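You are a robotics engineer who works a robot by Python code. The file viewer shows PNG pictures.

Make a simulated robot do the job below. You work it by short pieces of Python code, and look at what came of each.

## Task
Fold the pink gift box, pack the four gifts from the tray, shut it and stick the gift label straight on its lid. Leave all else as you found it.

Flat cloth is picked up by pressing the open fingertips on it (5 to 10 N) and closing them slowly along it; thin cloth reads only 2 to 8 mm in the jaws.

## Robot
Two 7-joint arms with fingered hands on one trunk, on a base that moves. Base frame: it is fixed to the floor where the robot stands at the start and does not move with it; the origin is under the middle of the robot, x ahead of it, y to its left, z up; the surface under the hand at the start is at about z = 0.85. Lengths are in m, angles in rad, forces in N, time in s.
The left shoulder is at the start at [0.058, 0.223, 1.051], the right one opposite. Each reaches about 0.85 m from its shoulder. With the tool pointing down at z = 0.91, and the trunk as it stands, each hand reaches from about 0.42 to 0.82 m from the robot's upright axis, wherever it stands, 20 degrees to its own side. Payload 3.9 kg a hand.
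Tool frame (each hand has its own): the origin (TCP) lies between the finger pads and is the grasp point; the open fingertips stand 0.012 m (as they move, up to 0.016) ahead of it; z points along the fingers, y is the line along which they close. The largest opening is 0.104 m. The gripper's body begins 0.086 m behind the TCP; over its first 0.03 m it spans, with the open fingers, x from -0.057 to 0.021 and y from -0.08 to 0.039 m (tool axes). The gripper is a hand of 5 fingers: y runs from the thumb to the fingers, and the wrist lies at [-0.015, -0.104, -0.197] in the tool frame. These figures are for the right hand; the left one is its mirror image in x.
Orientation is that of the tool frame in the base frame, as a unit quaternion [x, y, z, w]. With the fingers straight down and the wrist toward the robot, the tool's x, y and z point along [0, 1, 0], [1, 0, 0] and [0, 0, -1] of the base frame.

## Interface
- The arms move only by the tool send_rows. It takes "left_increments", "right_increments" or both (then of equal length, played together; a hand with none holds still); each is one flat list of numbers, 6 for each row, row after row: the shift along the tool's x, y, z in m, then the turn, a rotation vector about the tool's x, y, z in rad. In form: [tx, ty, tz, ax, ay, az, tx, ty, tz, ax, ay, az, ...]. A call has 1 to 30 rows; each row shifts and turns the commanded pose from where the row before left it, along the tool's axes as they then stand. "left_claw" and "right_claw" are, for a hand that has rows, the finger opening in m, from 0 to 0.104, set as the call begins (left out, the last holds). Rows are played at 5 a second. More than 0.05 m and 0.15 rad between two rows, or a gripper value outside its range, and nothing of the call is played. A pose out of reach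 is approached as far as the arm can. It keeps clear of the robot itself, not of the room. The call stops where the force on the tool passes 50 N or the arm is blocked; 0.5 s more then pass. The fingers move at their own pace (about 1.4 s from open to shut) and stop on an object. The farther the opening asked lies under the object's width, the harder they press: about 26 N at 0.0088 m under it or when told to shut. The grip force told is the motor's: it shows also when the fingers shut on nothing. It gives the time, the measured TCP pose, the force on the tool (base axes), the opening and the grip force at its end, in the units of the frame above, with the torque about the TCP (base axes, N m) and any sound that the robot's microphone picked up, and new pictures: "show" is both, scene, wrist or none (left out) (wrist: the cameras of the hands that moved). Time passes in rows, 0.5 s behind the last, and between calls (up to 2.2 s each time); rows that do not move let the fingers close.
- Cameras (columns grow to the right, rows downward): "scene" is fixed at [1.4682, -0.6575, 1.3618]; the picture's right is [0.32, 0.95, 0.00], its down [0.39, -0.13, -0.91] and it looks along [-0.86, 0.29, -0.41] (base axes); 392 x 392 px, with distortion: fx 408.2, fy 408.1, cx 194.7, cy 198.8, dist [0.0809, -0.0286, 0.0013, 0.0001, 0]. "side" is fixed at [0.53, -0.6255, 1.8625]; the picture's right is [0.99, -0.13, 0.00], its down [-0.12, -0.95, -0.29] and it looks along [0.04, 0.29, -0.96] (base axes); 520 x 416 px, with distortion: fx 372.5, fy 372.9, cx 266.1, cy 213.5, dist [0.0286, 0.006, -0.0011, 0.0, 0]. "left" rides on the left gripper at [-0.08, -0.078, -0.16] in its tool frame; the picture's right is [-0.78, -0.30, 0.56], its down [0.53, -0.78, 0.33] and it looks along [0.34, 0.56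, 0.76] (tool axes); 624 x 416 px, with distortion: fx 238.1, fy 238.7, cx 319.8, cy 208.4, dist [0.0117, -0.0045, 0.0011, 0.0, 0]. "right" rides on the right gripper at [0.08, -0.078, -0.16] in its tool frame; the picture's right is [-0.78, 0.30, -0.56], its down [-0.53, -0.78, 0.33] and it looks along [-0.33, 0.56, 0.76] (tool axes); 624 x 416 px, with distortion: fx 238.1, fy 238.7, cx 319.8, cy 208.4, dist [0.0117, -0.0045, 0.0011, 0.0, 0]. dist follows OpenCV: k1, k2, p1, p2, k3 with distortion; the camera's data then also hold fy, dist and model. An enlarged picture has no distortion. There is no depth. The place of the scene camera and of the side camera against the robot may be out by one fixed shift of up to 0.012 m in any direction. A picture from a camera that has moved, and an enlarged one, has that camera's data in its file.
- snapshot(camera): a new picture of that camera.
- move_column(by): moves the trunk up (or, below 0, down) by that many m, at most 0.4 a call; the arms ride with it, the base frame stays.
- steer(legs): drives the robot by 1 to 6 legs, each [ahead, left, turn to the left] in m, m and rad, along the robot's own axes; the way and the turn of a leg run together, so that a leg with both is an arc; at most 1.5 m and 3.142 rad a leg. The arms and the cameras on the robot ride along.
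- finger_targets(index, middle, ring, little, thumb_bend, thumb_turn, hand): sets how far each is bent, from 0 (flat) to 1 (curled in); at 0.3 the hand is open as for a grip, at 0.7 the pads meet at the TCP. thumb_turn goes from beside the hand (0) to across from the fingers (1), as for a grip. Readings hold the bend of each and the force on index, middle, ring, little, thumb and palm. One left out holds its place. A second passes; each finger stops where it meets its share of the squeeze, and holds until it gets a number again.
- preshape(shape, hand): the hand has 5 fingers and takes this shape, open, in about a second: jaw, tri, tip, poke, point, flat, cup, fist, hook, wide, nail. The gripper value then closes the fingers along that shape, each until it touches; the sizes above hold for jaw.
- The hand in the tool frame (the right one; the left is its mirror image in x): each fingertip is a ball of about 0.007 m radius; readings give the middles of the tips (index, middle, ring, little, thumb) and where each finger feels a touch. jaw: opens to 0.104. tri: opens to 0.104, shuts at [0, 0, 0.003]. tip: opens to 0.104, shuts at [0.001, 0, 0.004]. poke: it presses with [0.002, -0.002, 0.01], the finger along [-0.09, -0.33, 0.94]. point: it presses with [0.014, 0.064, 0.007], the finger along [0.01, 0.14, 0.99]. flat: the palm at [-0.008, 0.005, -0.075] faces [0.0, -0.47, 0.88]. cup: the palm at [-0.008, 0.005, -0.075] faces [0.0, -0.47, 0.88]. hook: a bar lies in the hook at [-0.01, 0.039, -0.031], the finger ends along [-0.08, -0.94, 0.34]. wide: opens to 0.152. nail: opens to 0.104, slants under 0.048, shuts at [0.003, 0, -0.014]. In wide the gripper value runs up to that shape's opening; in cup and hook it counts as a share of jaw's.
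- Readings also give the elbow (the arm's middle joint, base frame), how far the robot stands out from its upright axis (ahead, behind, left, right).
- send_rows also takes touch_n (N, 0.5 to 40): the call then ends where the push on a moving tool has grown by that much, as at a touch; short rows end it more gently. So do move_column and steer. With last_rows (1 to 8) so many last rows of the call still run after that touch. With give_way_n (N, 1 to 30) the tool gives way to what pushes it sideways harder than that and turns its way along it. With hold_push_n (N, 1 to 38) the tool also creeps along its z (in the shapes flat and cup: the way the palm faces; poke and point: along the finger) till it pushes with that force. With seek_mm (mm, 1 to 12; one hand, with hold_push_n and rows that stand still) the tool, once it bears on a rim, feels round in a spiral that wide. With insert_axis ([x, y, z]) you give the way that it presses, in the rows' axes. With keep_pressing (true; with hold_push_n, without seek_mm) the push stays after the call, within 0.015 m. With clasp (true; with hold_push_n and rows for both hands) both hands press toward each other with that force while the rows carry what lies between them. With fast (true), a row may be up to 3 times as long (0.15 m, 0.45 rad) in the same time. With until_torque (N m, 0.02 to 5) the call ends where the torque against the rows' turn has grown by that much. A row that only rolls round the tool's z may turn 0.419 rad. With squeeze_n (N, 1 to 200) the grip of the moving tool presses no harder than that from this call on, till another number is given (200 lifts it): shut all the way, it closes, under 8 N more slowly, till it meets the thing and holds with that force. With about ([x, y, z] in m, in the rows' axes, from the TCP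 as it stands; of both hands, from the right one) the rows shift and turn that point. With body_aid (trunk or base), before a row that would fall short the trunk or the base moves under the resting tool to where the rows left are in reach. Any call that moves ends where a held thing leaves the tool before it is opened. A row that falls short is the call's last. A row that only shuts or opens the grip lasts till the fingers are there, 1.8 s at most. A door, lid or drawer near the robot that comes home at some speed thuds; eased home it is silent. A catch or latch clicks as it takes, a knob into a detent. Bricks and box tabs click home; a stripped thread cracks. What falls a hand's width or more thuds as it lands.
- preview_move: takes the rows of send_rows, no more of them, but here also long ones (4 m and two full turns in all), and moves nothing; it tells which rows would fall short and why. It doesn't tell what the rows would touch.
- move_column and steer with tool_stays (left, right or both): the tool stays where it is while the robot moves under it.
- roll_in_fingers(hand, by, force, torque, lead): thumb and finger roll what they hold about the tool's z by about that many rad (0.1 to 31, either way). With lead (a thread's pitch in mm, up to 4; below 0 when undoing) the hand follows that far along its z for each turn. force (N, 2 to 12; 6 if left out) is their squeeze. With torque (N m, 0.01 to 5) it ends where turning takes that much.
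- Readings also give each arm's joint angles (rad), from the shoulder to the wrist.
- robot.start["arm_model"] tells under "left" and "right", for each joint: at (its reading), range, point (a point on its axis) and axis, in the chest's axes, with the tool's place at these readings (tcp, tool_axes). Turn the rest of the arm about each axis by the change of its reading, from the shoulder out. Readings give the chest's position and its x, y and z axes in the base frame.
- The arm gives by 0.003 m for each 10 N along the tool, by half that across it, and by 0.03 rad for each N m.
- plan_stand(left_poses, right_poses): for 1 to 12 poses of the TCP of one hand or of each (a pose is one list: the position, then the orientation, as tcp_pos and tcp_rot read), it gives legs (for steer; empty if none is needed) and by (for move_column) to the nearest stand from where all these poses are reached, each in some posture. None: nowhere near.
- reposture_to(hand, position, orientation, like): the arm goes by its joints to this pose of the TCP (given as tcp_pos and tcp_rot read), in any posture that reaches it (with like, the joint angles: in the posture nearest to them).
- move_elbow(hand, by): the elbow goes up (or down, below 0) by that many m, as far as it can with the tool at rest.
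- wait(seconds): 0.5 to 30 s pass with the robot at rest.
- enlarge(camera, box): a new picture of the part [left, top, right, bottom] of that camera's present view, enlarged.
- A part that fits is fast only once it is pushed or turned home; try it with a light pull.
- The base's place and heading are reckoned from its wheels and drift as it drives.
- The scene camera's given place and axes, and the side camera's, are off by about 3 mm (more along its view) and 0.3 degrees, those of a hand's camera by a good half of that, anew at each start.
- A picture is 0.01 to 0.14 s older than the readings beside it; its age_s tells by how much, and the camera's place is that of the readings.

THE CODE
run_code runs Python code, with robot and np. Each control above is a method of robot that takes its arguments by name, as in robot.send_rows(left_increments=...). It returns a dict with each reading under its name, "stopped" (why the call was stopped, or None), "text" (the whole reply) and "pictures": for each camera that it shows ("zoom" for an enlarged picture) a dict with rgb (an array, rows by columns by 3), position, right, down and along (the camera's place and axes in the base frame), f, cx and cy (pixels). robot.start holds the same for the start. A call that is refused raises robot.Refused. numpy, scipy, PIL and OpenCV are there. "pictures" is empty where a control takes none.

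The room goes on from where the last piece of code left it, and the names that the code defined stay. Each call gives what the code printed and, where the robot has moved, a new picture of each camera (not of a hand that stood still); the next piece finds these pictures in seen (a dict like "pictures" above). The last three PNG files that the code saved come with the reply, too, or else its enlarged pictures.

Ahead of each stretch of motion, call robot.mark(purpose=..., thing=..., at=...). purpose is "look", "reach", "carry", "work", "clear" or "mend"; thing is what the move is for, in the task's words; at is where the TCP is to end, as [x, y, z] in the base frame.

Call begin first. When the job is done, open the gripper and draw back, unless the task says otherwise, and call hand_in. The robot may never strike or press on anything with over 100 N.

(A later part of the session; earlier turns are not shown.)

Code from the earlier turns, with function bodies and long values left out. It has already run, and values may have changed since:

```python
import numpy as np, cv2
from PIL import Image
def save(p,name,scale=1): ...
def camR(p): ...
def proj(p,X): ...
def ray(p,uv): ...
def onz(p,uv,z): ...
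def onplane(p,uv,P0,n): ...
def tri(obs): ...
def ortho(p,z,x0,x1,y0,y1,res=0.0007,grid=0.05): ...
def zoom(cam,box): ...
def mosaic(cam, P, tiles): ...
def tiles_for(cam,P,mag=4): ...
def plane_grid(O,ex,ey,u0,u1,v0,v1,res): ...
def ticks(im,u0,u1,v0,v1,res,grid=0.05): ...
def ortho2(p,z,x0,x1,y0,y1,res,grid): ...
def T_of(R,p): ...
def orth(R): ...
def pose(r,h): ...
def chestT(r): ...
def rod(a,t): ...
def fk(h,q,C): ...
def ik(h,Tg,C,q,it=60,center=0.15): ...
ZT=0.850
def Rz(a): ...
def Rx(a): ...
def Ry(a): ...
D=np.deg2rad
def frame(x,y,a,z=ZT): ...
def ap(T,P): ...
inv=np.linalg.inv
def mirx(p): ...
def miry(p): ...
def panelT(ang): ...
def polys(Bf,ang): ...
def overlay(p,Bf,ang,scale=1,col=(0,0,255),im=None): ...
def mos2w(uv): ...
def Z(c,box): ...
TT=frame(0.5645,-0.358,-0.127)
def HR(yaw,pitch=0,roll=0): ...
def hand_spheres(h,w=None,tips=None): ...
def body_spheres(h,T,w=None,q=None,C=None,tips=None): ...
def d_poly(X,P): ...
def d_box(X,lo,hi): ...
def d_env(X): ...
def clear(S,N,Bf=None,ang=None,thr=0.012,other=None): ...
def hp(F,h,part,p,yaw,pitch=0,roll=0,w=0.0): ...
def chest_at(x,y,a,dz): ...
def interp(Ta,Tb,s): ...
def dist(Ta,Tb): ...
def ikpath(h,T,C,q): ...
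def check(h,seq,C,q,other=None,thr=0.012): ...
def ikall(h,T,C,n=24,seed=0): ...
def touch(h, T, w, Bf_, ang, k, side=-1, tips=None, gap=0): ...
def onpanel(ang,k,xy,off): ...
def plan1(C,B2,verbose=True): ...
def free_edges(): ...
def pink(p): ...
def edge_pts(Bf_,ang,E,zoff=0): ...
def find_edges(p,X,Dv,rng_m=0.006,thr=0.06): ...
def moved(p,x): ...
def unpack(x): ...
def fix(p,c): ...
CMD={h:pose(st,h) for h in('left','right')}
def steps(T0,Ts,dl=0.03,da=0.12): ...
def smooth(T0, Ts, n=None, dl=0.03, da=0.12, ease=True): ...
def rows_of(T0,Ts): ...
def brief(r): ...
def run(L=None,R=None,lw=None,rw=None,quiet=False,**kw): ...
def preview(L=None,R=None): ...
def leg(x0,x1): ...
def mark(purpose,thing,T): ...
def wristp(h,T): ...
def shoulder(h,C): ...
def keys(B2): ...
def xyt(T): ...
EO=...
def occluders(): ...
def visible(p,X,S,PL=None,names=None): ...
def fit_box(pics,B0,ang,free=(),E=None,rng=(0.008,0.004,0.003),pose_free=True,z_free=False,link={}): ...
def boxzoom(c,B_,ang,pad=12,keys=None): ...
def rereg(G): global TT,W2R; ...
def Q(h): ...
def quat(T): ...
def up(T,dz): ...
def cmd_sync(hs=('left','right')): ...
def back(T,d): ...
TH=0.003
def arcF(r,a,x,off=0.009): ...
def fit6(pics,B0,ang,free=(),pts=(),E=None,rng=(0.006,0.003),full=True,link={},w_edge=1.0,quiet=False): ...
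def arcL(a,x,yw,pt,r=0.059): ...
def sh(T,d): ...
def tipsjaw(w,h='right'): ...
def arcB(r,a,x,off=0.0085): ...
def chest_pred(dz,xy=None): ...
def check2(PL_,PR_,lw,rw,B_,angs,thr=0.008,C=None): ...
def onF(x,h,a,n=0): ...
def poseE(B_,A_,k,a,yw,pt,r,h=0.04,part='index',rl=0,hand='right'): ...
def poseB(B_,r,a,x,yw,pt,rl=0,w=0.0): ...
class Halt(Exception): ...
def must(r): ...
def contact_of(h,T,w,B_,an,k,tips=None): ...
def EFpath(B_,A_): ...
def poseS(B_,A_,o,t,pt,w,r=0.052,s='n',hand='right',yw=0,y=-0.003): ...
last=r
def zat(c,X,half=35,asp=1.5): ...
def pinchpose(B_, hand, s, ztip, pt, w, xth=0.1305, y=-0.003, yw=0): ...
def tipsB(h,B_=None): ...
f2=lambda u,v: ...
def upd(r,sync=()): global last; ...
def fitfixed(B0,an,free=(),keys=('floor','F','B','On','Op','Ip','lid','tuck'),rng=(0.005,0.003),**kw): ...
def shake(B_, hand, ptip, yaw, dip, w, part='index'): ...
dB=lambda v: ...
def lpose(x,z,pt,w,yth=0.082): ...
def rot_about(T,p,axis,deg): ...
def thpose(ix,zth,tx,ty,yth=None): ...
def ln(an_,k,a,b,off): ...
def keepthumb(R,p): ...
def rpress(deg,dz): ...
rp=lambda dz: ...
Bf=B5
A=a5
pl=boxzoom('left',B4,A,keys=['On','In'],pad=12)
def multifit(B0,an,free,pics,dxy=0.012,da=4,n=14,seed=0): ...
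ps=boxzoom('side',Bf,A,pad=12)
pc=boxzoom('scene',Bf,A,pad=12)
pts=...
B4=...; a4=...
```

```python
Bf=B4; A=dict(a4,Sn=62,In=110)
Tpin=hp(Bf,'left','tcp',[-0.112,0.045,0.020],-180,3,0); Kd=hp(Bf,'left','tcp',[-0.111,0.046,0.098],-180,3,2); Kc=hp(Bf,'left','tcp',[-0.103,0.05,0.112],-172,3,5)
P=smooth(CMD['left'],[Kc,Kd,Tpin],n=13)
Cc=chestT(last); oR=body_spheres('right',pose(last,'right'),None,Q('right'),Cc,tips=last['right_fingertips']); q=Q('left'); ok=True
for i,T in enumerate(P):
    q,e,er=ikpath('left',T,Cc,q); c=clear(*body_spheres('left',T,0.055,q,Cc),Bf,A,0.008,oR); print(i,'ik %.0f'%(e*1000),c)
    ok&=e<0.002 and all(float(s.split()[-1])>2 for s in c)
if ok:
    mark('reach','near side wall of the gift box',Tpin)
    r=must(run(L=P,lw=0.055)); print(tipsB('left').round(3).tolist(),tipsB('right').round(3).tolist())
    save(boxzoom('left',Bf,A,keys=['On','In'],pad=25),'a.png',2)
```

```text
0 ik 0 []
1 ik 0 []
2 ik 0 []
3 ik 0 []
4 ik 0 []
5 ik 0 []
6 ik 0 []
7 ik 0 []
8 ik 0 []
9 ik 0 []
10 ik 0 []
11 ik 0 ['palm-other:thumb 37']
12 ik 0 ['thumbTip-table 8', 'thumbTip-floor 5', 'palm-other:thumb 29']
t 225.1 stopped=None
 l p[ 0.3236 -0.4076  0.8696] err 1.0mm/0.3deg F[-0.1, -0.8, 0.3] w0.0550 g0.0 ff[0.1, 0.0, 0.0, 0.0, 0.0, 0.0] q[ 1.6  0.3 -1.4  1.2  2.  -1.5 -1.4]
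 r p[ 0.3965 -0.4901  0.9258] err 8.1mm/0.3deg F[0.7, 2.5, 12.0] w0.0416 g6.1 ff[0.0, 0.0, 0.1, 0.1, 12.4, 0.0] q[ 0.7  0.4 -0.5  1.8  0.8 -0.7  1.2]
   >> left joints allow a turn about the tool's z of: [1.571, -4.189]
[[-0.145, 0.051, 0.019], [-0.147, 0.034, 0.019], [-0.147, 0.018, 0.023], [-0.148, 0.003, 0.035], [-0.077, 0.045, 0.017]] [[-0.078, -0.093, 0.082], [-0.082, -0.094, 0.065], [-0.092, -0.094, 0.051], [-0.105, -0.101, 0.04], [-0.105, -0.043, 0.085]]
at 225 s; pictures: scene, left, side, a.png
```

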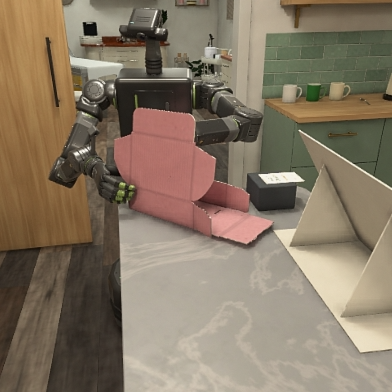

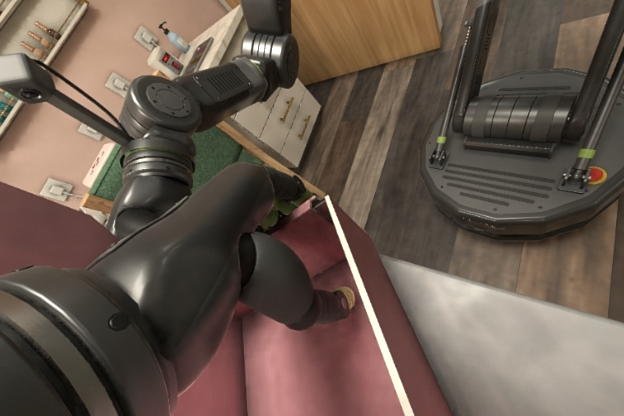

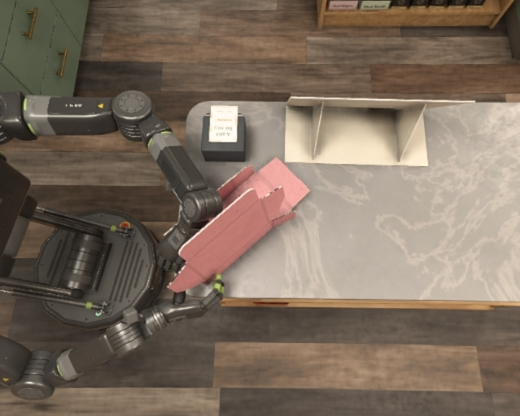

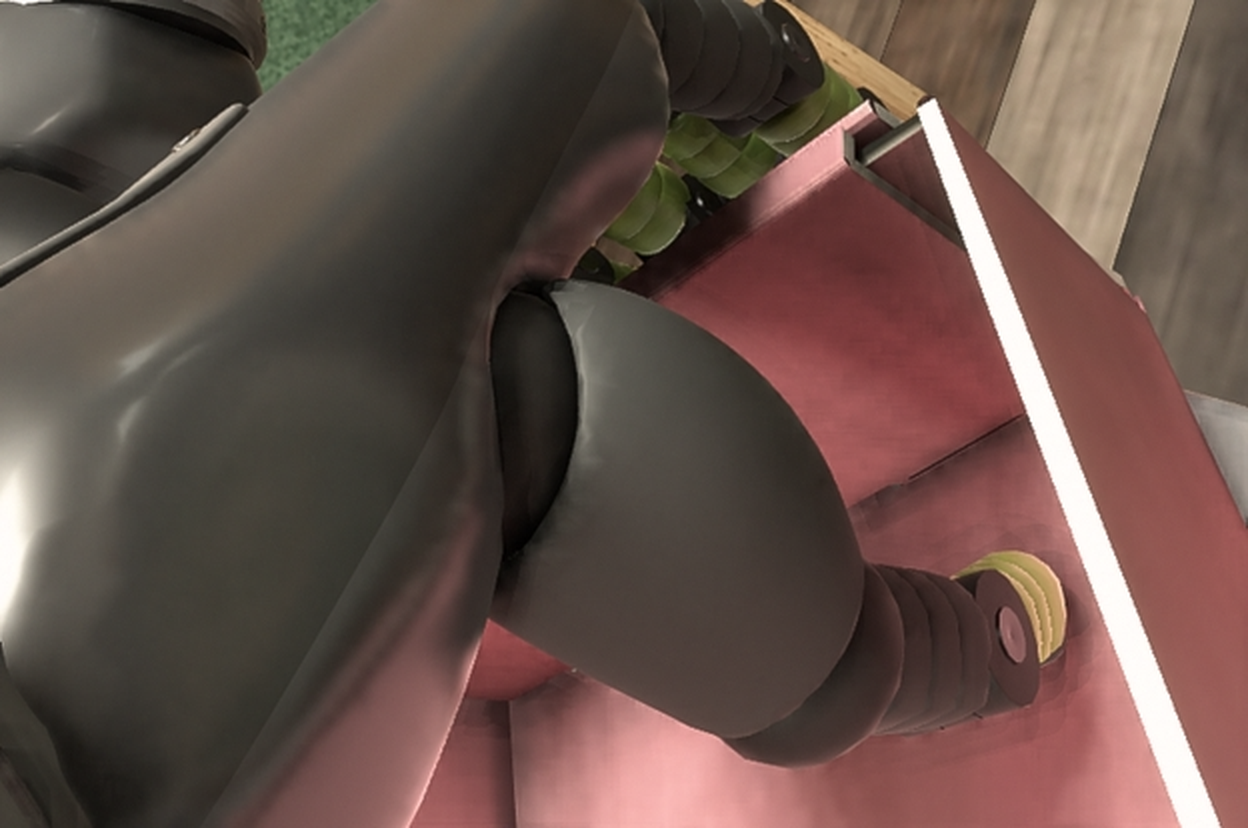

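```python
mark('work','near inner wall of the gift box',Tpin)
r=run(L=[CMD['left']]*6,lw=0.0,squeeze_n=24); print(tipsB('left').round(3).tolist(),tipsB('right').round(3).tolist())
save(boxzoom('left',Bf,A,keys=['On','In'],pad=25),'a.png',2); save(zat('left',ap(Bf,[-0.115,0.075,0.07]),22),'b.png',1)
```

```text
t 228.7 stopped=None
 l p[ 0.3214 -0.4087  0.869 ] err 2.1mm/0.4deg F[-3.0, -2.0, -0.4] w0.0034 g24.2 ff[11.5, 7.2, 2.5, 3.1, 21.6, 0.0] q[ 1.6  0.3 -1.4  1.2  2.  -1.6 -1.4]
 r p[ 0.3966 -0.49    0.9255] err 7.8mm/0.3deg F[1.1, 4.0, 11.6] w0.0409 g5.5 ff[0.0, 0.1, 0.0, 0.0, 12.3, 0.1] q[ 0.7  0.4 -0.5  1.8  0.8 -0.7  1.2]
   >> left joints allow a turn about the tool's z of: [1.571, -4.189]
[[-0.122, 0.05, 0.016], [-0.122, 0.035, 0.016], [-0.123, 0.018, 0.021], [-0.122, 0.003, 0.033], [-0.104, 0.045, 0.018]] [[-0.078, -0.093, 0.081], [-0.082, -0.094, 0.064], [-0.092, -0.094, 0.051], [-0.105, -0.101, 0.04], [-0.108, -0.044, 0.085]]
at 229 s; pictures: scene, left, side, a.png, b.png
```

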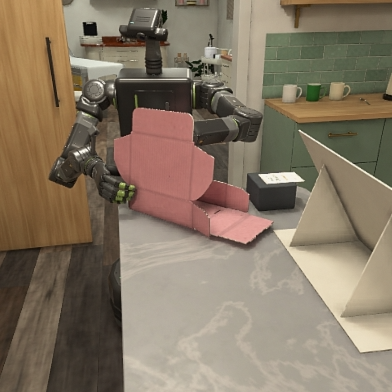

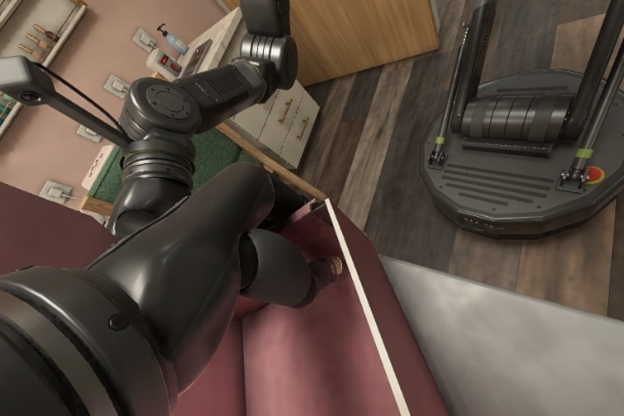

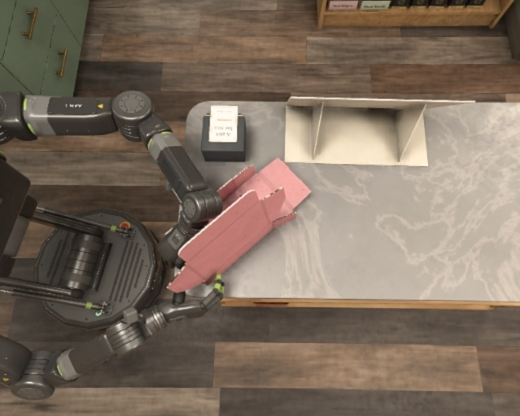

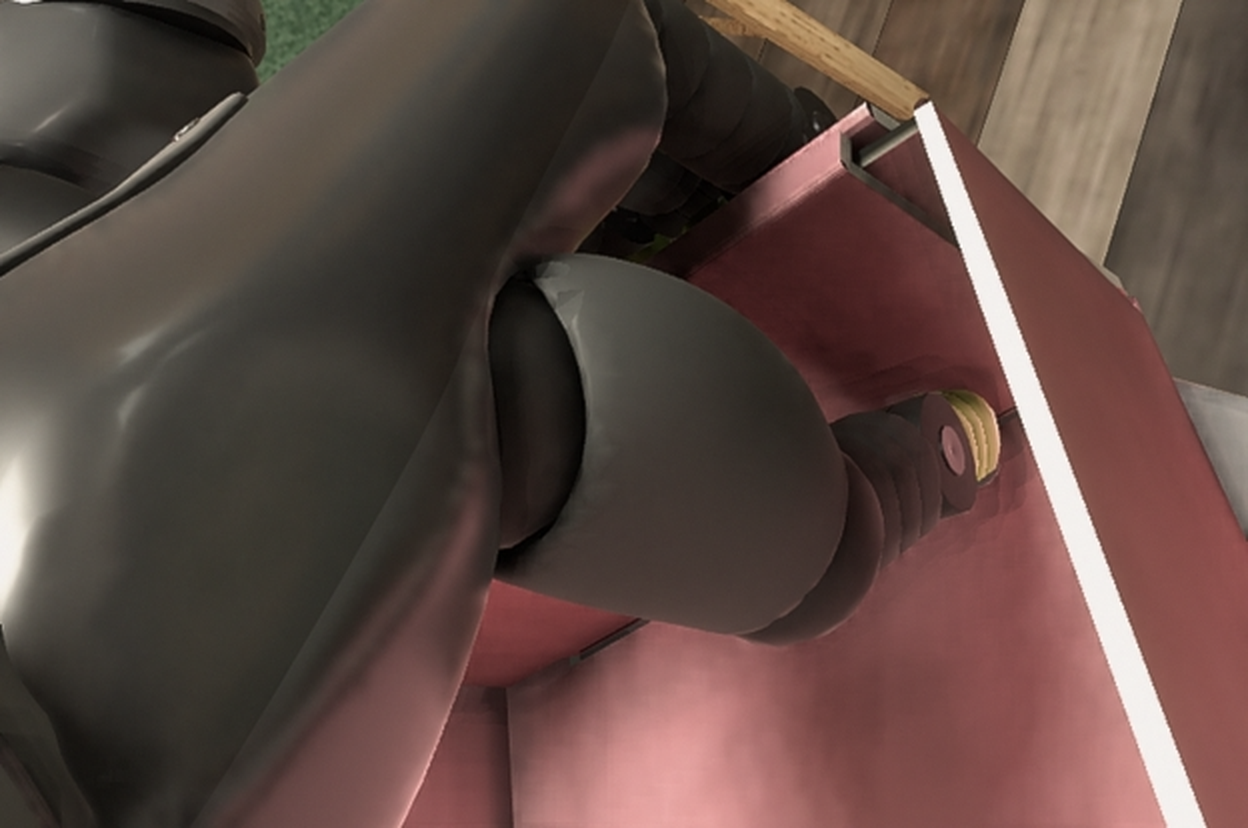

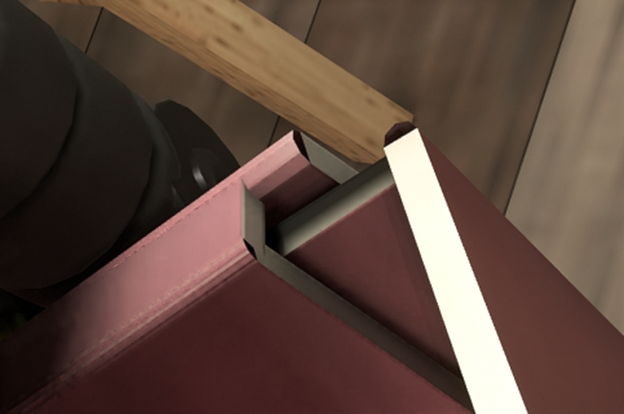

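```python
save(zat('left',ap(Bf,[-0.108,-0.05,0.003]),14),'a.png',2); save(zat('left',ap(Bf,[-0.108,0.055,0.003]),14),'b.png',2); save(zat('left',ap(Bf,[-0.113,0.075,0.07]),16),'c.png',2)
print([ap(inv(Bf)@pose(last,'left'),t).round(4) for t in last['left_touch'] if t is not None])
```

```text
[array([-0.1181,  0.0502,  0.0168]), array([-0.1189,  0.0352,  0.0184]), array([-0.1189,  0.0191,  0.0209]), array([-0.1182,  0.0024,  0.0328]), array([-0.1077,  0.0453,  0.0175])]
at 229 s; pictures: a.png, b.png, c.png
```

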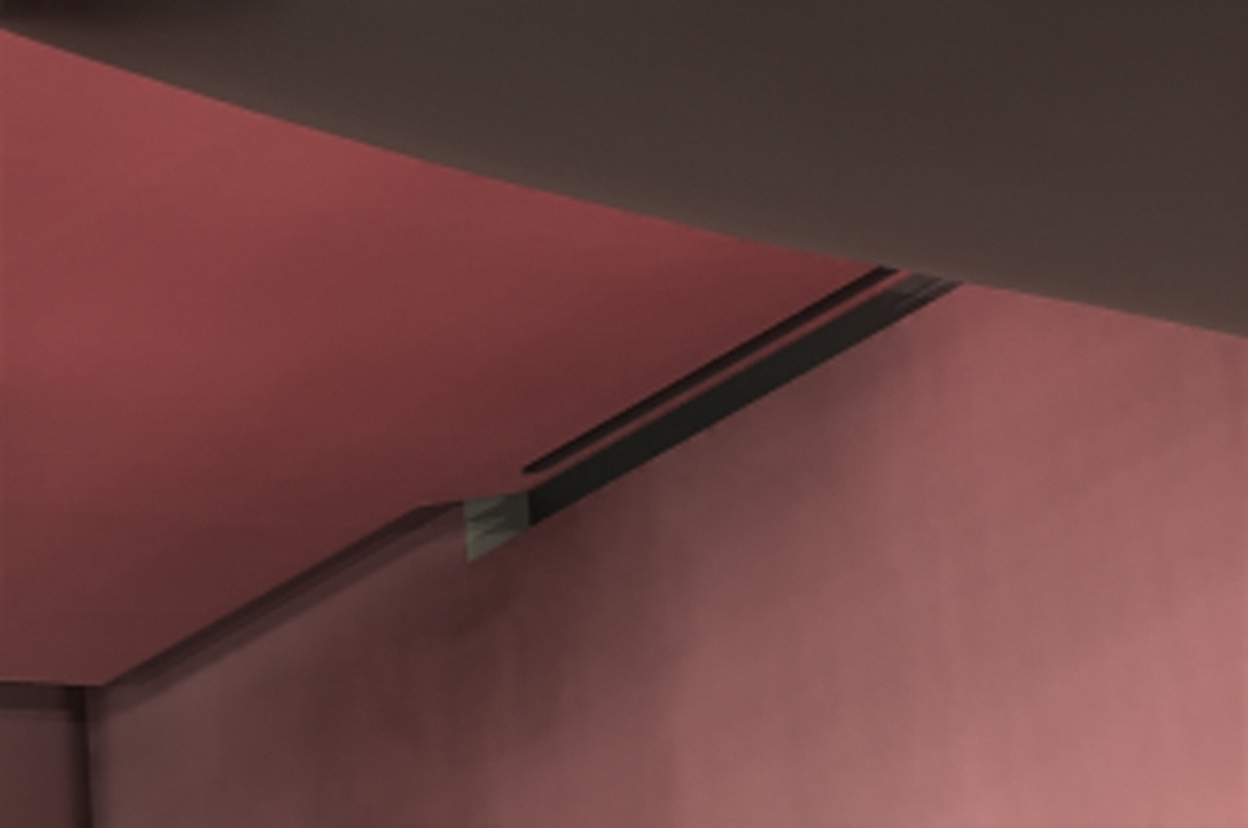

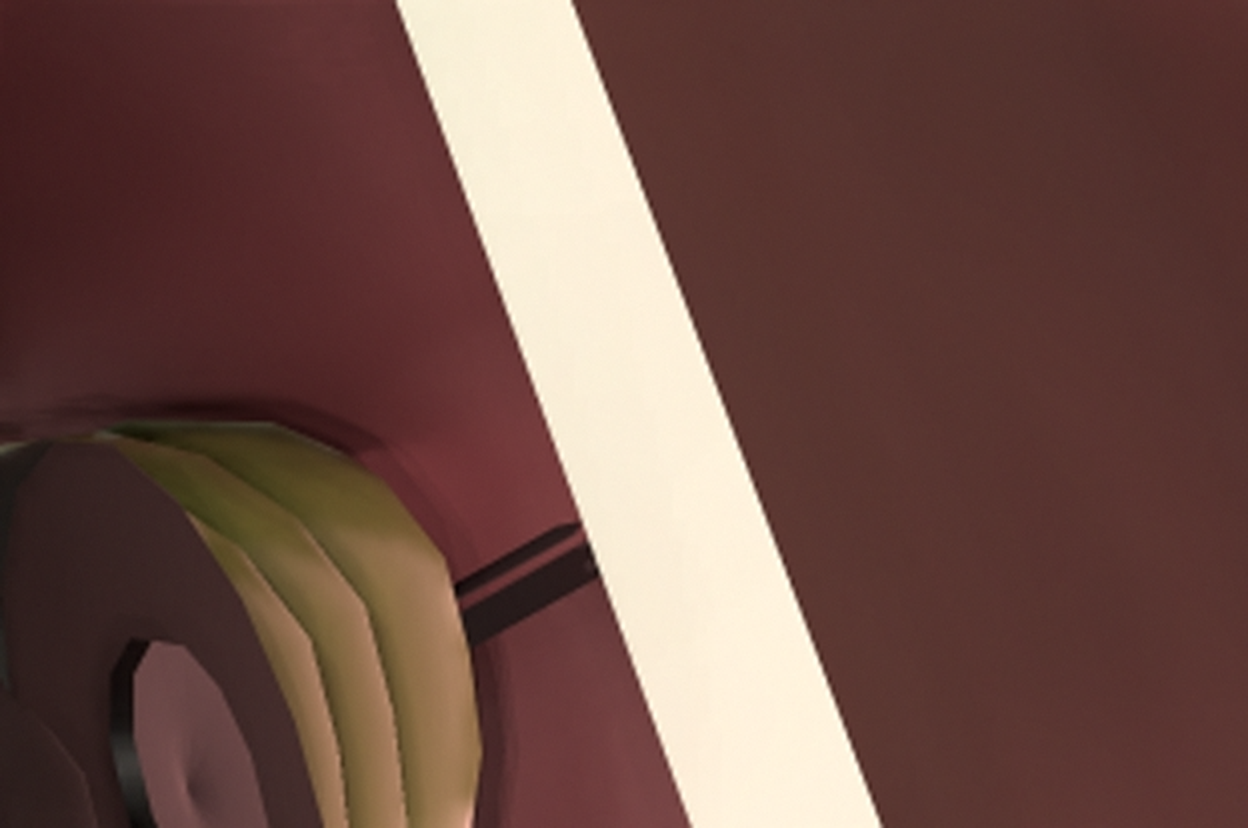

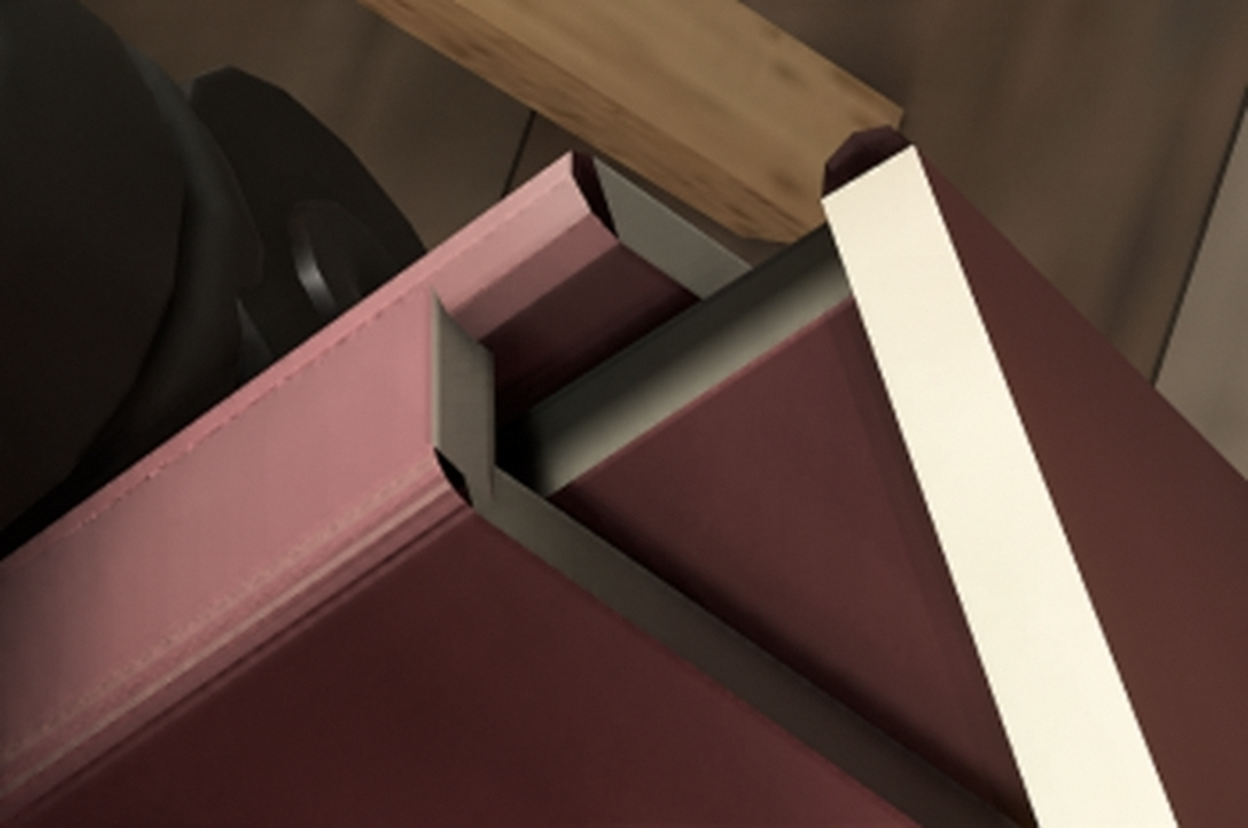

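```python
cmd_sync()
TL0=CMD['left']; TR0=CMD['right']
r=run(L=[up(TL0,-d) for d in (0.004,0.008,0.012,0.015)],R=[up(TR0,-d) for d in (0.003,0.006,0.009,0.012)]); print(tipsB('left').round(3).tolist(),tipsB('right').round(3).tolist())
save(zat('left',ap(Bf,[-0.108,-0.05,0.003]),14),'a.png',1); save(zat('left',ap(Bf,[-0.113,0.075,0.07]),16),'c.png',1)
```

```text
left cmd-meas [ 1.7  0.6 -0. ]
right cmd-meas [ 0.9 -2.2 -7.2]
t 230.0 stopped=None
 l p[ 0.3205 -0.4087  0.8665] err 12.8mm/0.7deg F[-1.0, 1.7, 22.7] w0.0050 g23.7 ff[15.5, 7.4, 2.6, 2.5, 27.8, 0.0] q[ 1.5  0.3 -1.3  1.2  2.  -1.5 -1.4]
 r p[ 0.3952 -0.4892  0.9186] err 12.9mm/0.4deg F[1.8, 2.8, 20.4] w0.0399 g10.0 ff[0.1, 0.1, 0.1, 0.0, 20.7, 0.0] q[ 0.7  0.4 -0.5  1.8  0.8 -0.7  1.2]
   >> left joints allow a turn about the tool's z of: [1.571, -4.189]
   >> right joints allow a turn about the tool's z of: [2.618, -0.349]
[[-0.122, 0.047, 0.016], [-0.123, 0.035, 0.015], [-0.124, 0.019, 0.018], [-0.123, 0.004, 0.031], [-0.104, 0.045, 0.015]] [[-0.078, -0.091, 0.075], [-0.083, -0.093, 0.058], [-0.092, -0.092, 0.044], [-0.106, -0.1, 0.033], [-0.107, -0.045, 0.083]]
at 230 s; pictures: scene, right, side, a.png, c.png
```

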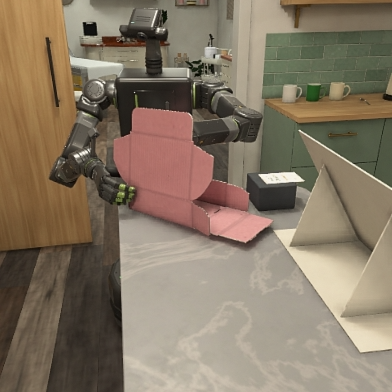

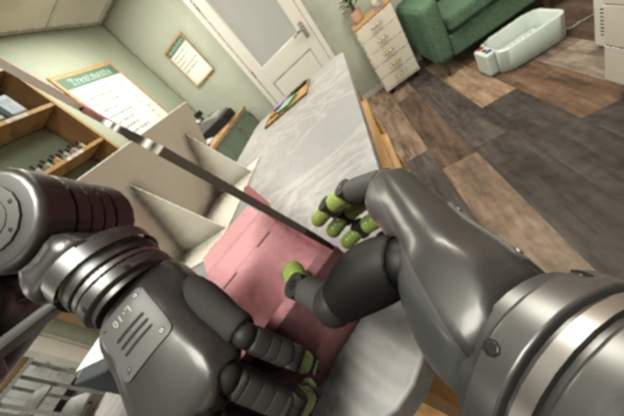

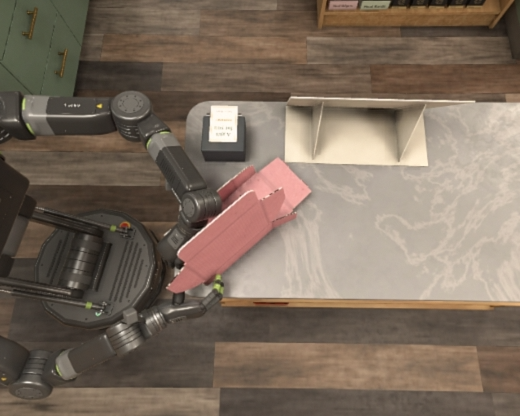

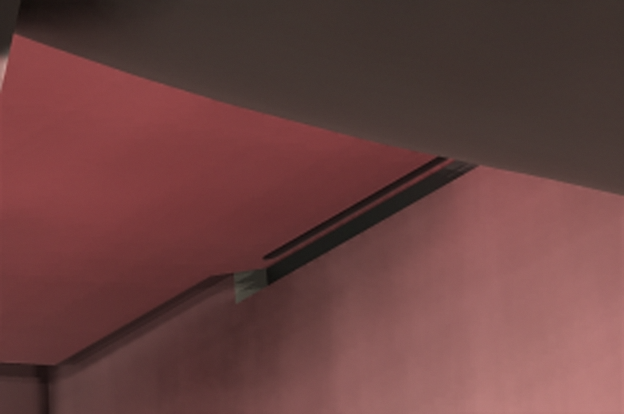

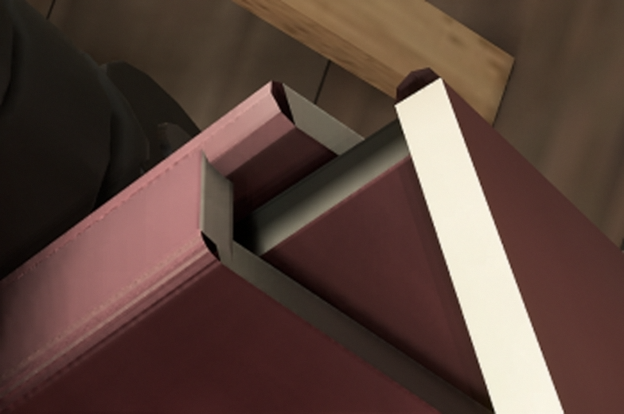

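```python
r=run(L=[up(TL0,-d) for d in (0.009,0.004,0.002)],quiet=True)
r=run(L=[CMD['left']]*3,lw=0.024); print(tipsB('left').round(3).tolist(),tipsB('right').round(3).tolist())
save(zat('left',ap(Bf,[-0.108,-0.05,0.003]),14),'a.png',1); save(zat('left',ap(Bf,[-0.113,0.075,0.07]),16),'c.png',1)
```

```text
t 232.4 stopped=None
 l p[ 0.3225 -0.4083  0.8679] err 1.1mm/0.4deg F[-0.8, -0.2, -0.3] w0.0225 g0.1 ff[0.0, 0.0, 0.1, 0.0, 0.1, 0.0] q[ 1.6  0.3 -1.3  1.2  2.  -1.6 -1.4]
 r p[ 0.3968 -0.4903  0.9191] err 13.0mm/0.4deg F[-0.3, 3.8, 20.6] w0.0409 g9.9 ff[0.0, 0.0, 0.1, 0.0, 20.8, 0.1] q[ 0.7  0.4 -0.5  1.8  0.8 -0.7  1.2]
   >> left joints allow a turn about the tool's z of: [1.571, -4.189]
[[-0.131, 0.051, 0.016], [-0.132, 0.034, 0.016], [-0.132, 0.018, 0.02], [-0.134, 0.002, 0.033], [-0.094, 0.045, 0.016]] [[-0.078, -0.093, 0.075], [-0.083, -0.094, 0.058], [-0.092, -0.094, 0.044], [-0.105, -0.102, 0.033], [-0.106, -0.045, 0.084]]
at 232 s; pictures: scene, left, side, a.png, c.png
```

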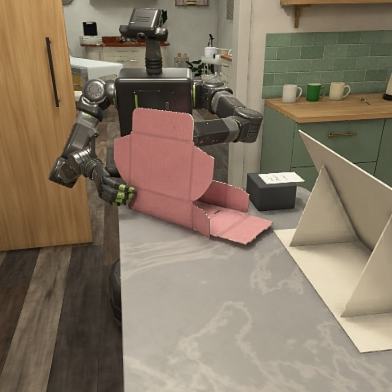

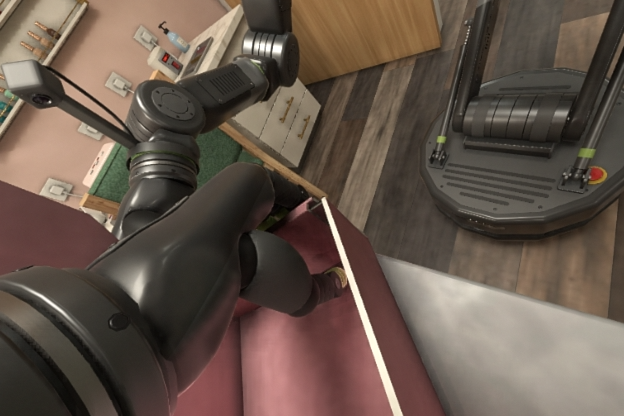

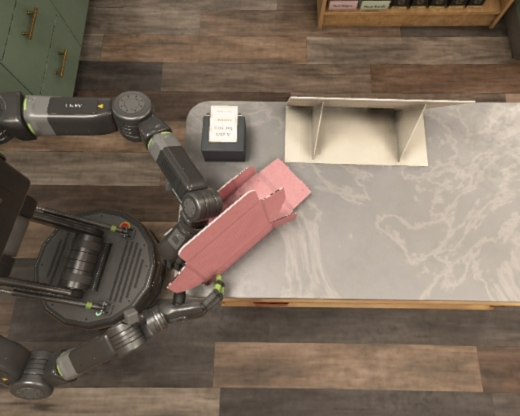

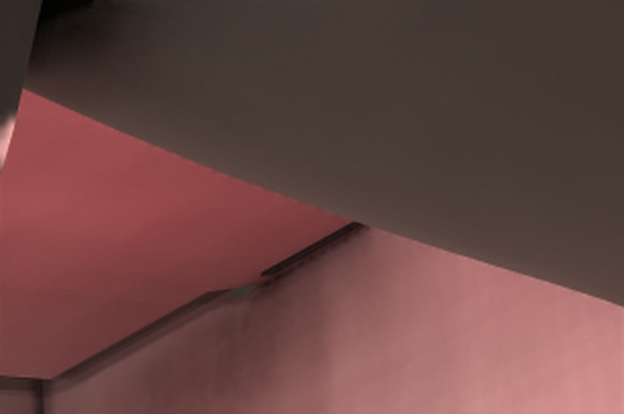

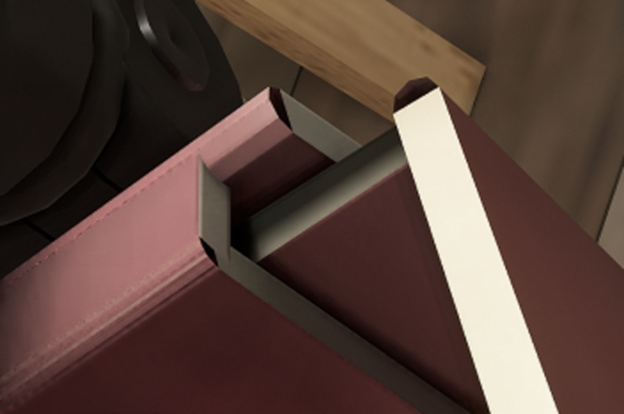

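```python
save(zat('left',ap(Bf,[-0.108,-0.055,0.003]),9),'a.png',2); save(zat('left',ap(Bf,[-0.108,0.055,0.003]),10),'b.png',2)
save(boxzoom('left',Bf,A,keys=['On','In'],pad=25),'c.png',2)
```

```text
at 232 s; pictures: a.png, b.png, c.png
```

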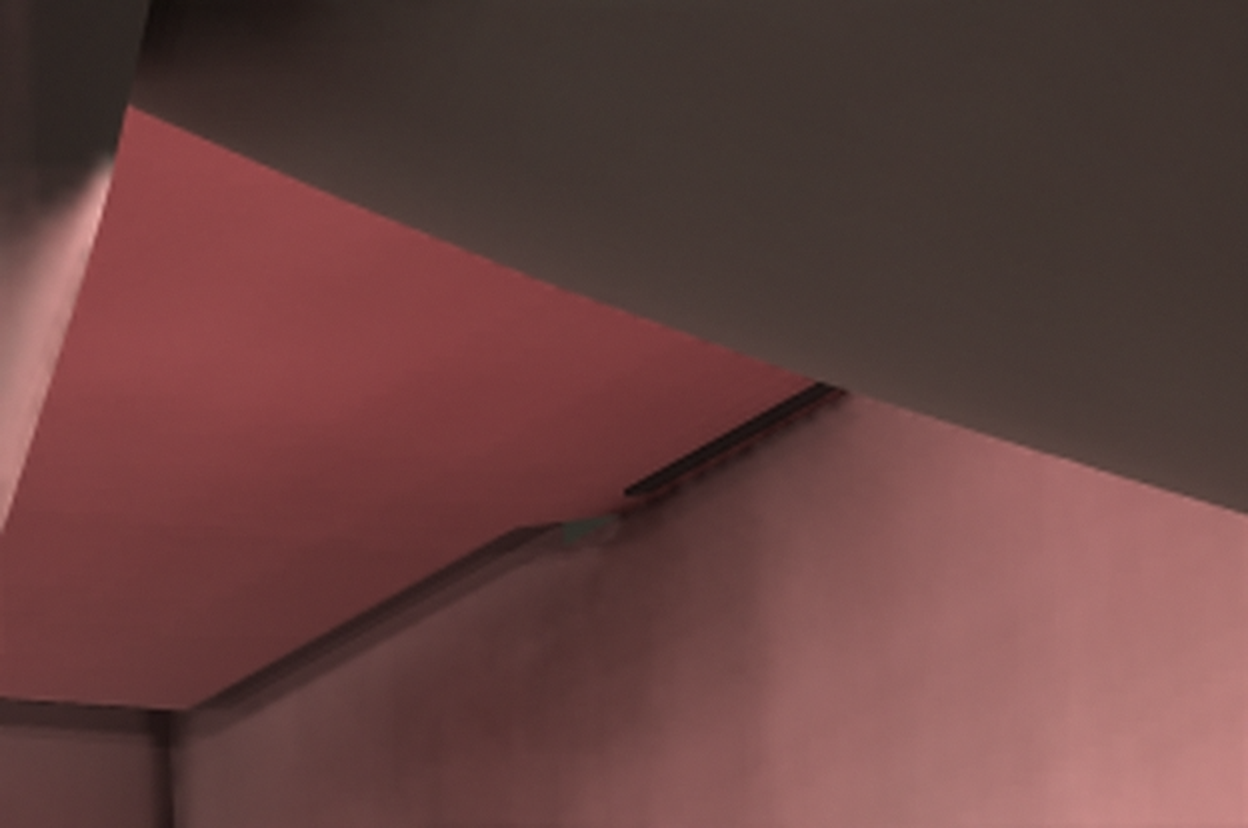

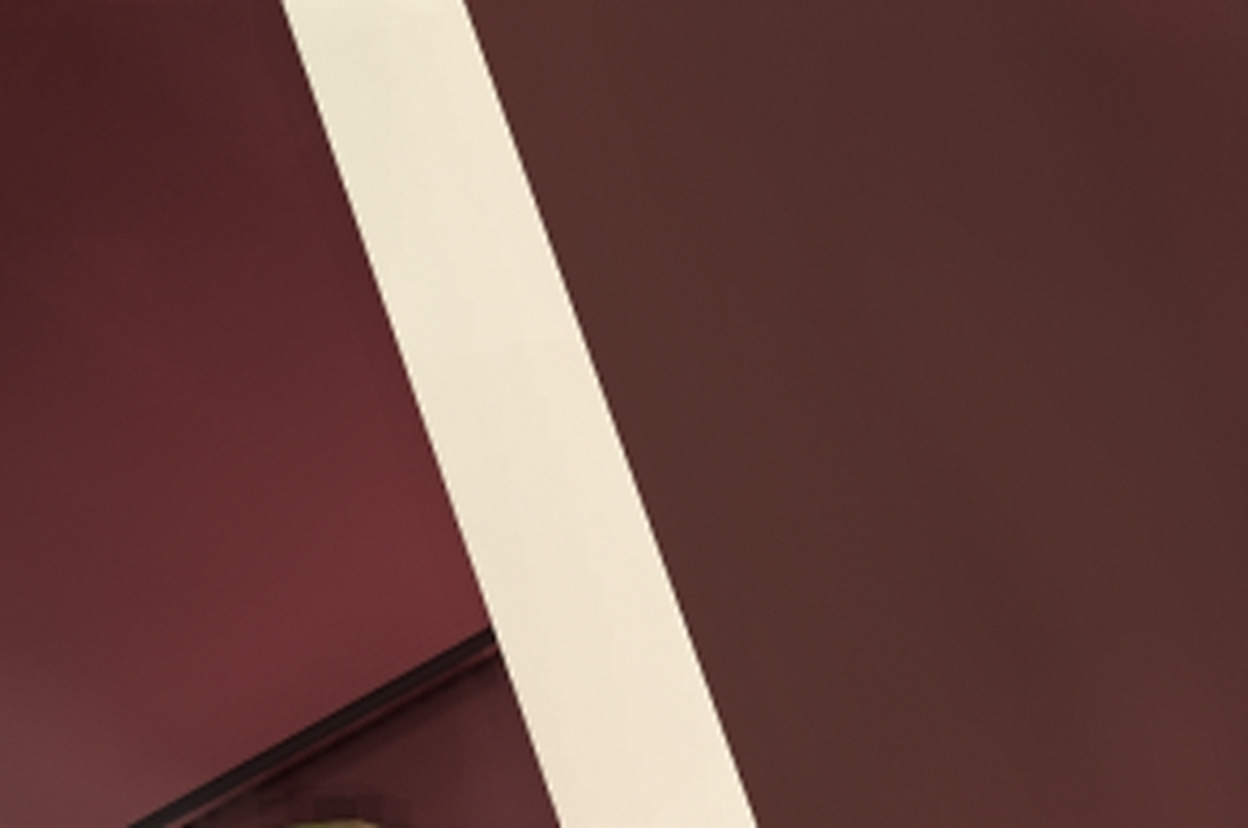

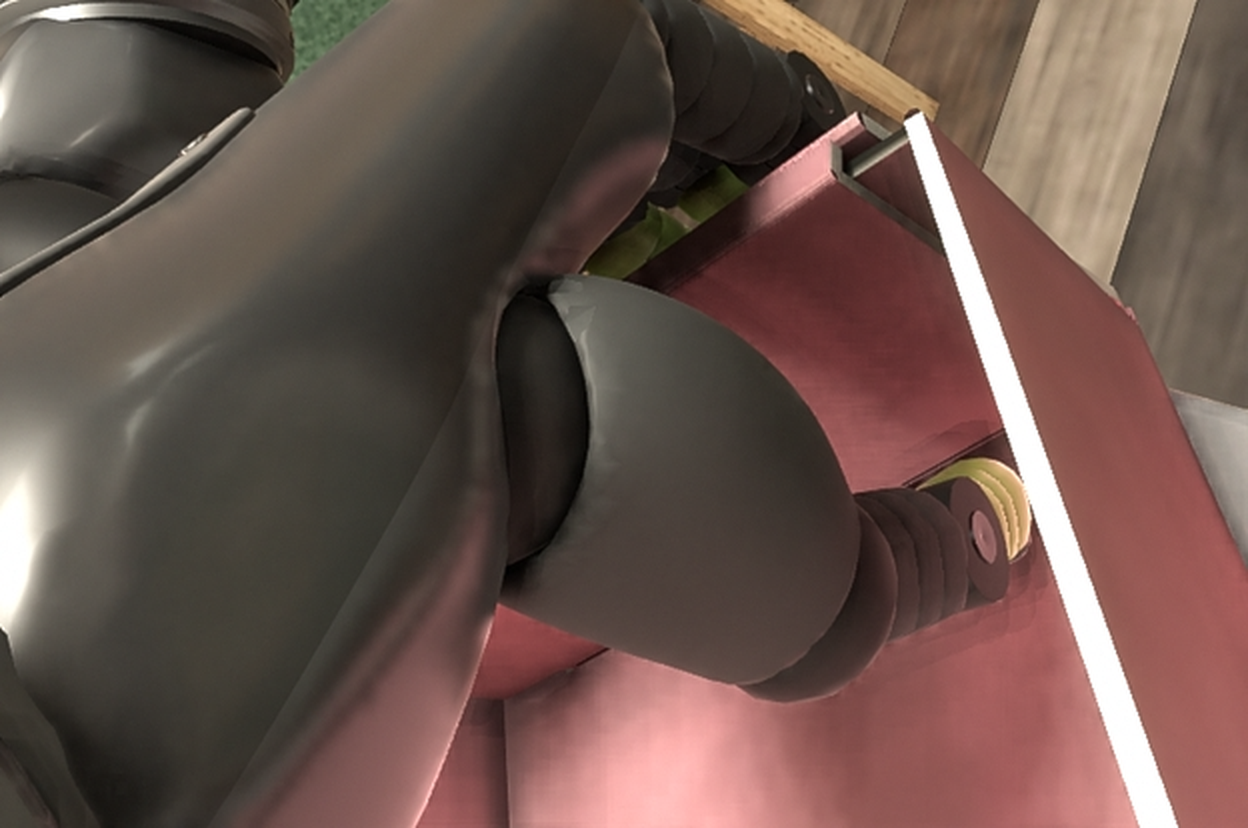

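```python
cmd_sync()
ps=boxzoom('side',Bf,A,pad=12); pc=boxzoom('scene',Bf,A,pad=12); pl=boxzoom('left',Bf,A,keys=['On','In'],pad=25)
pts=[(pl,'F',(-0.1162,0.1505,-TH),f2(920,112)),(pl,'floor',(-0.1162,0.0788,-TH),f2(1135,320)),(pl,'On',(-0.1935,0.0783,-TH),f2(860,112))]
B4,a4=fit6([ps,pc],Bf,A,free=('B','F','lid','On'),pts=pts,full=True,rng=(0.005,0.003)); Bf=B4; A=a4
WT=0.036; tj4=tipsjaw(WT,'left')
Ttop=hp(Bf,'left','index',[-0.111,0.060,0.0925],-90,40,w=WT); print(ap(inv(Bf)@Ttop,tj4).round(3))
T0=CMD['left']; Ka=up(T0,0.05); Kb=hp(Bf,'left','tcp',[-0.113,0.052,0.108],-172,5,3); Kc=hp(Bf,'left','index',[-0.112,0.062,0.118],-130,22,w=WT); Kd=hp(Bf,'left','index',[-0.111,0.066,0.106],-95,37,w=WT)
P=smooth(T0,[Ka,Kb,Kc,Kd,Ttop],n=22)
Cc=chestT(last); oR=body_spheres('right',pose(last,'right'),None,Q('right'),Cc,tips=last['right_fingertips']); q=Q('left'); prev=T0
for i,T in enumerate(P):
    q,e,er=ikpath('left',T,Cc,q); c=clear(*body_spheres('left',T,WT,q,Cc),Bf,A,0.008,oR); print(i,'d %.3f %.2f'%dist(prev,T),'ik %.0f'%(e*1000),q.round(1),c); prev=T
```

```text
left cmd-meas [ 0.6  0.1 -1.6]
right cmd-meas [  0.5  -2.6 -12.8]
fit [ 0.4426 -0.3813  0.8534] zyx [34.5 -2.3 -0.1] {'B': 88.8, 'F': 84.1, 'lid': 11.1, 'On': 93.7} n [74, 89] med 0.44 pts [0. 4. 0. 3. 0. 0.]
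[[-0.111  0.06   0.092]
 [-0.094  0.06   0.092]
 [-0.077  0.061  0.096]
 [-0.062  0.069  0.105]
 [-0.105  0.1    0.06 ]]
0 d 0.017 0.00 ik 0 [ 1.6  0.3 -1.3  1.2  2.  -1.6 -1.4] ['thumbTip-In 8', 'palm-other:thumb 37']
1 d 0.018 0.00 ik 0 [ 1.6  0.3 -1.3  1.2  2.1 -1.6 -1.3] ['little-other:thumb 39']
2 d 0.020 0.02 ik 0 [ 1.6  0.3 -1.3  1.2  2.1 -1.6 -1.3] ['littleTip-other:thumb 39']
3 d 0.026 0.07 ik 0 [ 1.6  0.4 -1.3  1.3  2.1 -1.6 -1.2] []
4 d 0.010 0.07 ik 0 [ 1.6  0.4 -1.2  1.3  2.1 -1.5 -1.1] []
5 d 0.003 0.09 ik 0 [ 1.6  0.5 -1.2  1.4  2.1 -1.5 -1.1] []
6 d 0.004 0.09 ik 0 [ 1.6  0.5 -1.2  1.4  2.  -1.4 -1. ] []
7 d 0.005 0.09 ik 0 [ 1.6  0.6 -1.2  1.5  2.  -1.3 -0.9] []
8 d 0.005 0.10 ik 0 [ 1.5  0.6 -1.1  1.6  2.  -1.3 -0.9] []
9 d 0.005 0.10 ik 0 [ 1.5  0.7 -1.1  1.6  2.  -1.2 -0.8] []
10 d 0.004 0.10 ik 0 [ 1.5  0.7 -1.1  1.7  1.9 -1.1 -0.7] []
11 d 0.003 0.10 ik 0 [ 1.4  0.8 -1.1  1.8  1.9 -1.1 -0.6] []
12 d 0.002 0.10 ik 0 [ 1.4  0.8 -1.1  1.8  1.8 -1.  -0.5] []
13 d 0.001 0.10 ik 0 [ 1.4  0.9 -1.   1.9  1.7 -0.9 -0.4] []
14 d 0.003 0.09 ik 0 [ 1.3  0.9 -1.1  2.   1.6 -0.8 -0.3] []
15 d 0.003 0.09 ik 0 [ 1.3  0.9 -1.1  2.1  1.5 -0.7 -0.1] []
16 d 0.004 0.09 ik 0 [ 1.3  1.  -1.1  2.1  1.3 -0.7  0.1] []
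17 d 0.004 0.09 ik 0 [ 1.2  1.  -1.1  2.2  1.1 -0.7  0.3] []
18 d 0.004 0.08 ik 0 [ 1.2  1.  -1.   2.2  0.9 -0.7  0.5] []
19 d 0.004 0.08 ik 0 [ 1.1  0.9 -1.   2.3  0.7 -0.7  0.6] []
20 d 0.006 0.07 ik 0 [ 1.   0.9 -0.9  2.3  0.5 -0.8  0.7] []
21 d 0.012 0.07 ik 0 [ 0.9  0.9 -0.9  2.3  0.3 -0.8  0.8] ['thumbTip-F 7', 'indexTip-Sn 6', 'indexTip-In 6']
at 232 s; pictures: scene, side, 670_zoom.png, 672_zoom.png, 674_zoom.png
```

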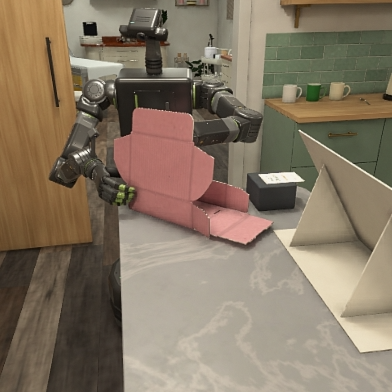

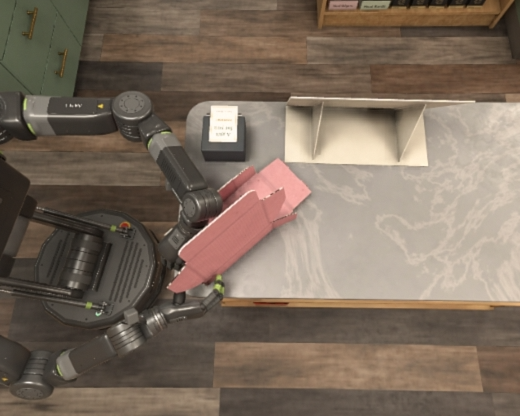

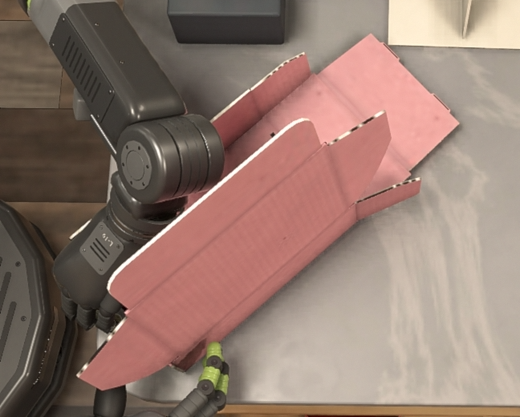

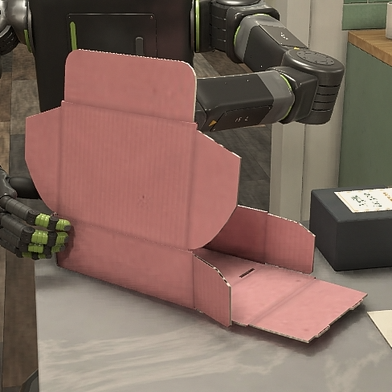

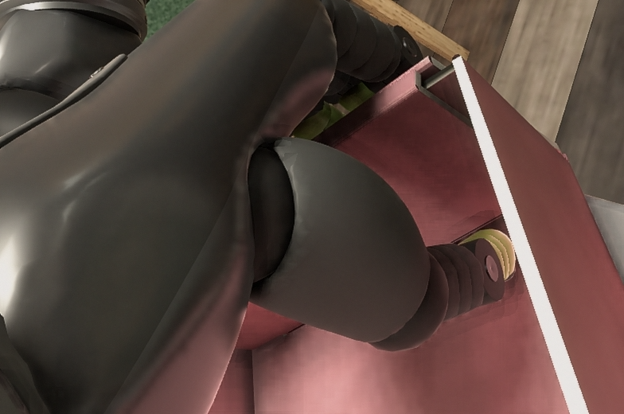

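```python
Ttop=hp(Bf,'left','index',[-0.111,0.058,0.0935],-98,34,w=WT); print(ap(inv(Bf)@Ttop,tj4).round(3))
Kd=hp(Bf,'left','index',[-0.111,0.064,0.108],-103,32,w=WT)
P=smooth(T0,[Ka,Kb,Kc,Kd,Ttop],n=19); q=Q('left'); ok=True
for i,T in enumerate(P):
    q,e,er=ikpath('left',T,Cc,q); c=clear(*body_spheres('left',T,WT,q,Cc),Bf,A,0.006,oR); ok&=e<0.002 and all(float(s.split()[-1])>2 for s in c)
print(q.round(1),ok)
TR0=CMD['right']; PR_=[up(TR0,0.007*min(1,(i+1)/4)) for i in range(len(P))]
if ok:
    mark('mend','front wall of the gift box',Ttop)
    r=must(run(L=P,R=PR_,lw=WT)); print(tipsB('left').round(3).tolist(),tipsB('right').round(3).tolist())
    save(boxzoom('left',Bf,A,keys=['On','In'],pad=25),'a.png',2)
```

```text
[[-0.111  0.058  0.093]
 [-0.094  0.055  0.093]
 [-0.077  0.054  0.097]
 [-0.061  0.059  0.107]
 [-0.099  0.1    0.066]]
[ 1.1  0.9 -1.   2.2  0.7 -0.7  0.6] True
t 236.8 stopped=None
 l p[ 0.3104 -0.3738  0.9324] err 1.6mm/0.1deg F[-0.1, 0.1, 0.1] w0.0333 g0.2 ff[0.0, 0.0, 0.0, 0.0, 0.0, 0.1] q[ 1.3  1.  -1.2  2.2  0.6 -0.6  0.7]
 r p[ 0.3975 -0.4898  0.9219] err 9.1mm/0.4deg F[-0.3, 2.4, 14.8] w0.0409 g7.3 ff[0.1, 0.0, 0.1, 0.0, 15.0, 0.1] q[ 0.7  0.4 -0.5  1.8  0.8 -0.7  1.2]
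   >> left joints allow a turn about the tool's z of: [0.349, -1.396]
   >> right joints allow a turn about the tool's z of: [2.618, -0.349]
[[-0.11, 0.059, 0.094], [-0.093, 0.057, 0.094], [-0.077, 0.057, 0.097], [-0.062, 0.058, 0.109], [-0.098, 0.1, 0.067]] [[-0.075, -0.092, 0.077], [-0.08, -0.093, 0.06], [-0.089, -0.093, 0.047], [-0.103, -0.101, 0.036], [-0.105, -0.045, 0.084]]
at 237 s; pictures: scene, left, side, a.png
```

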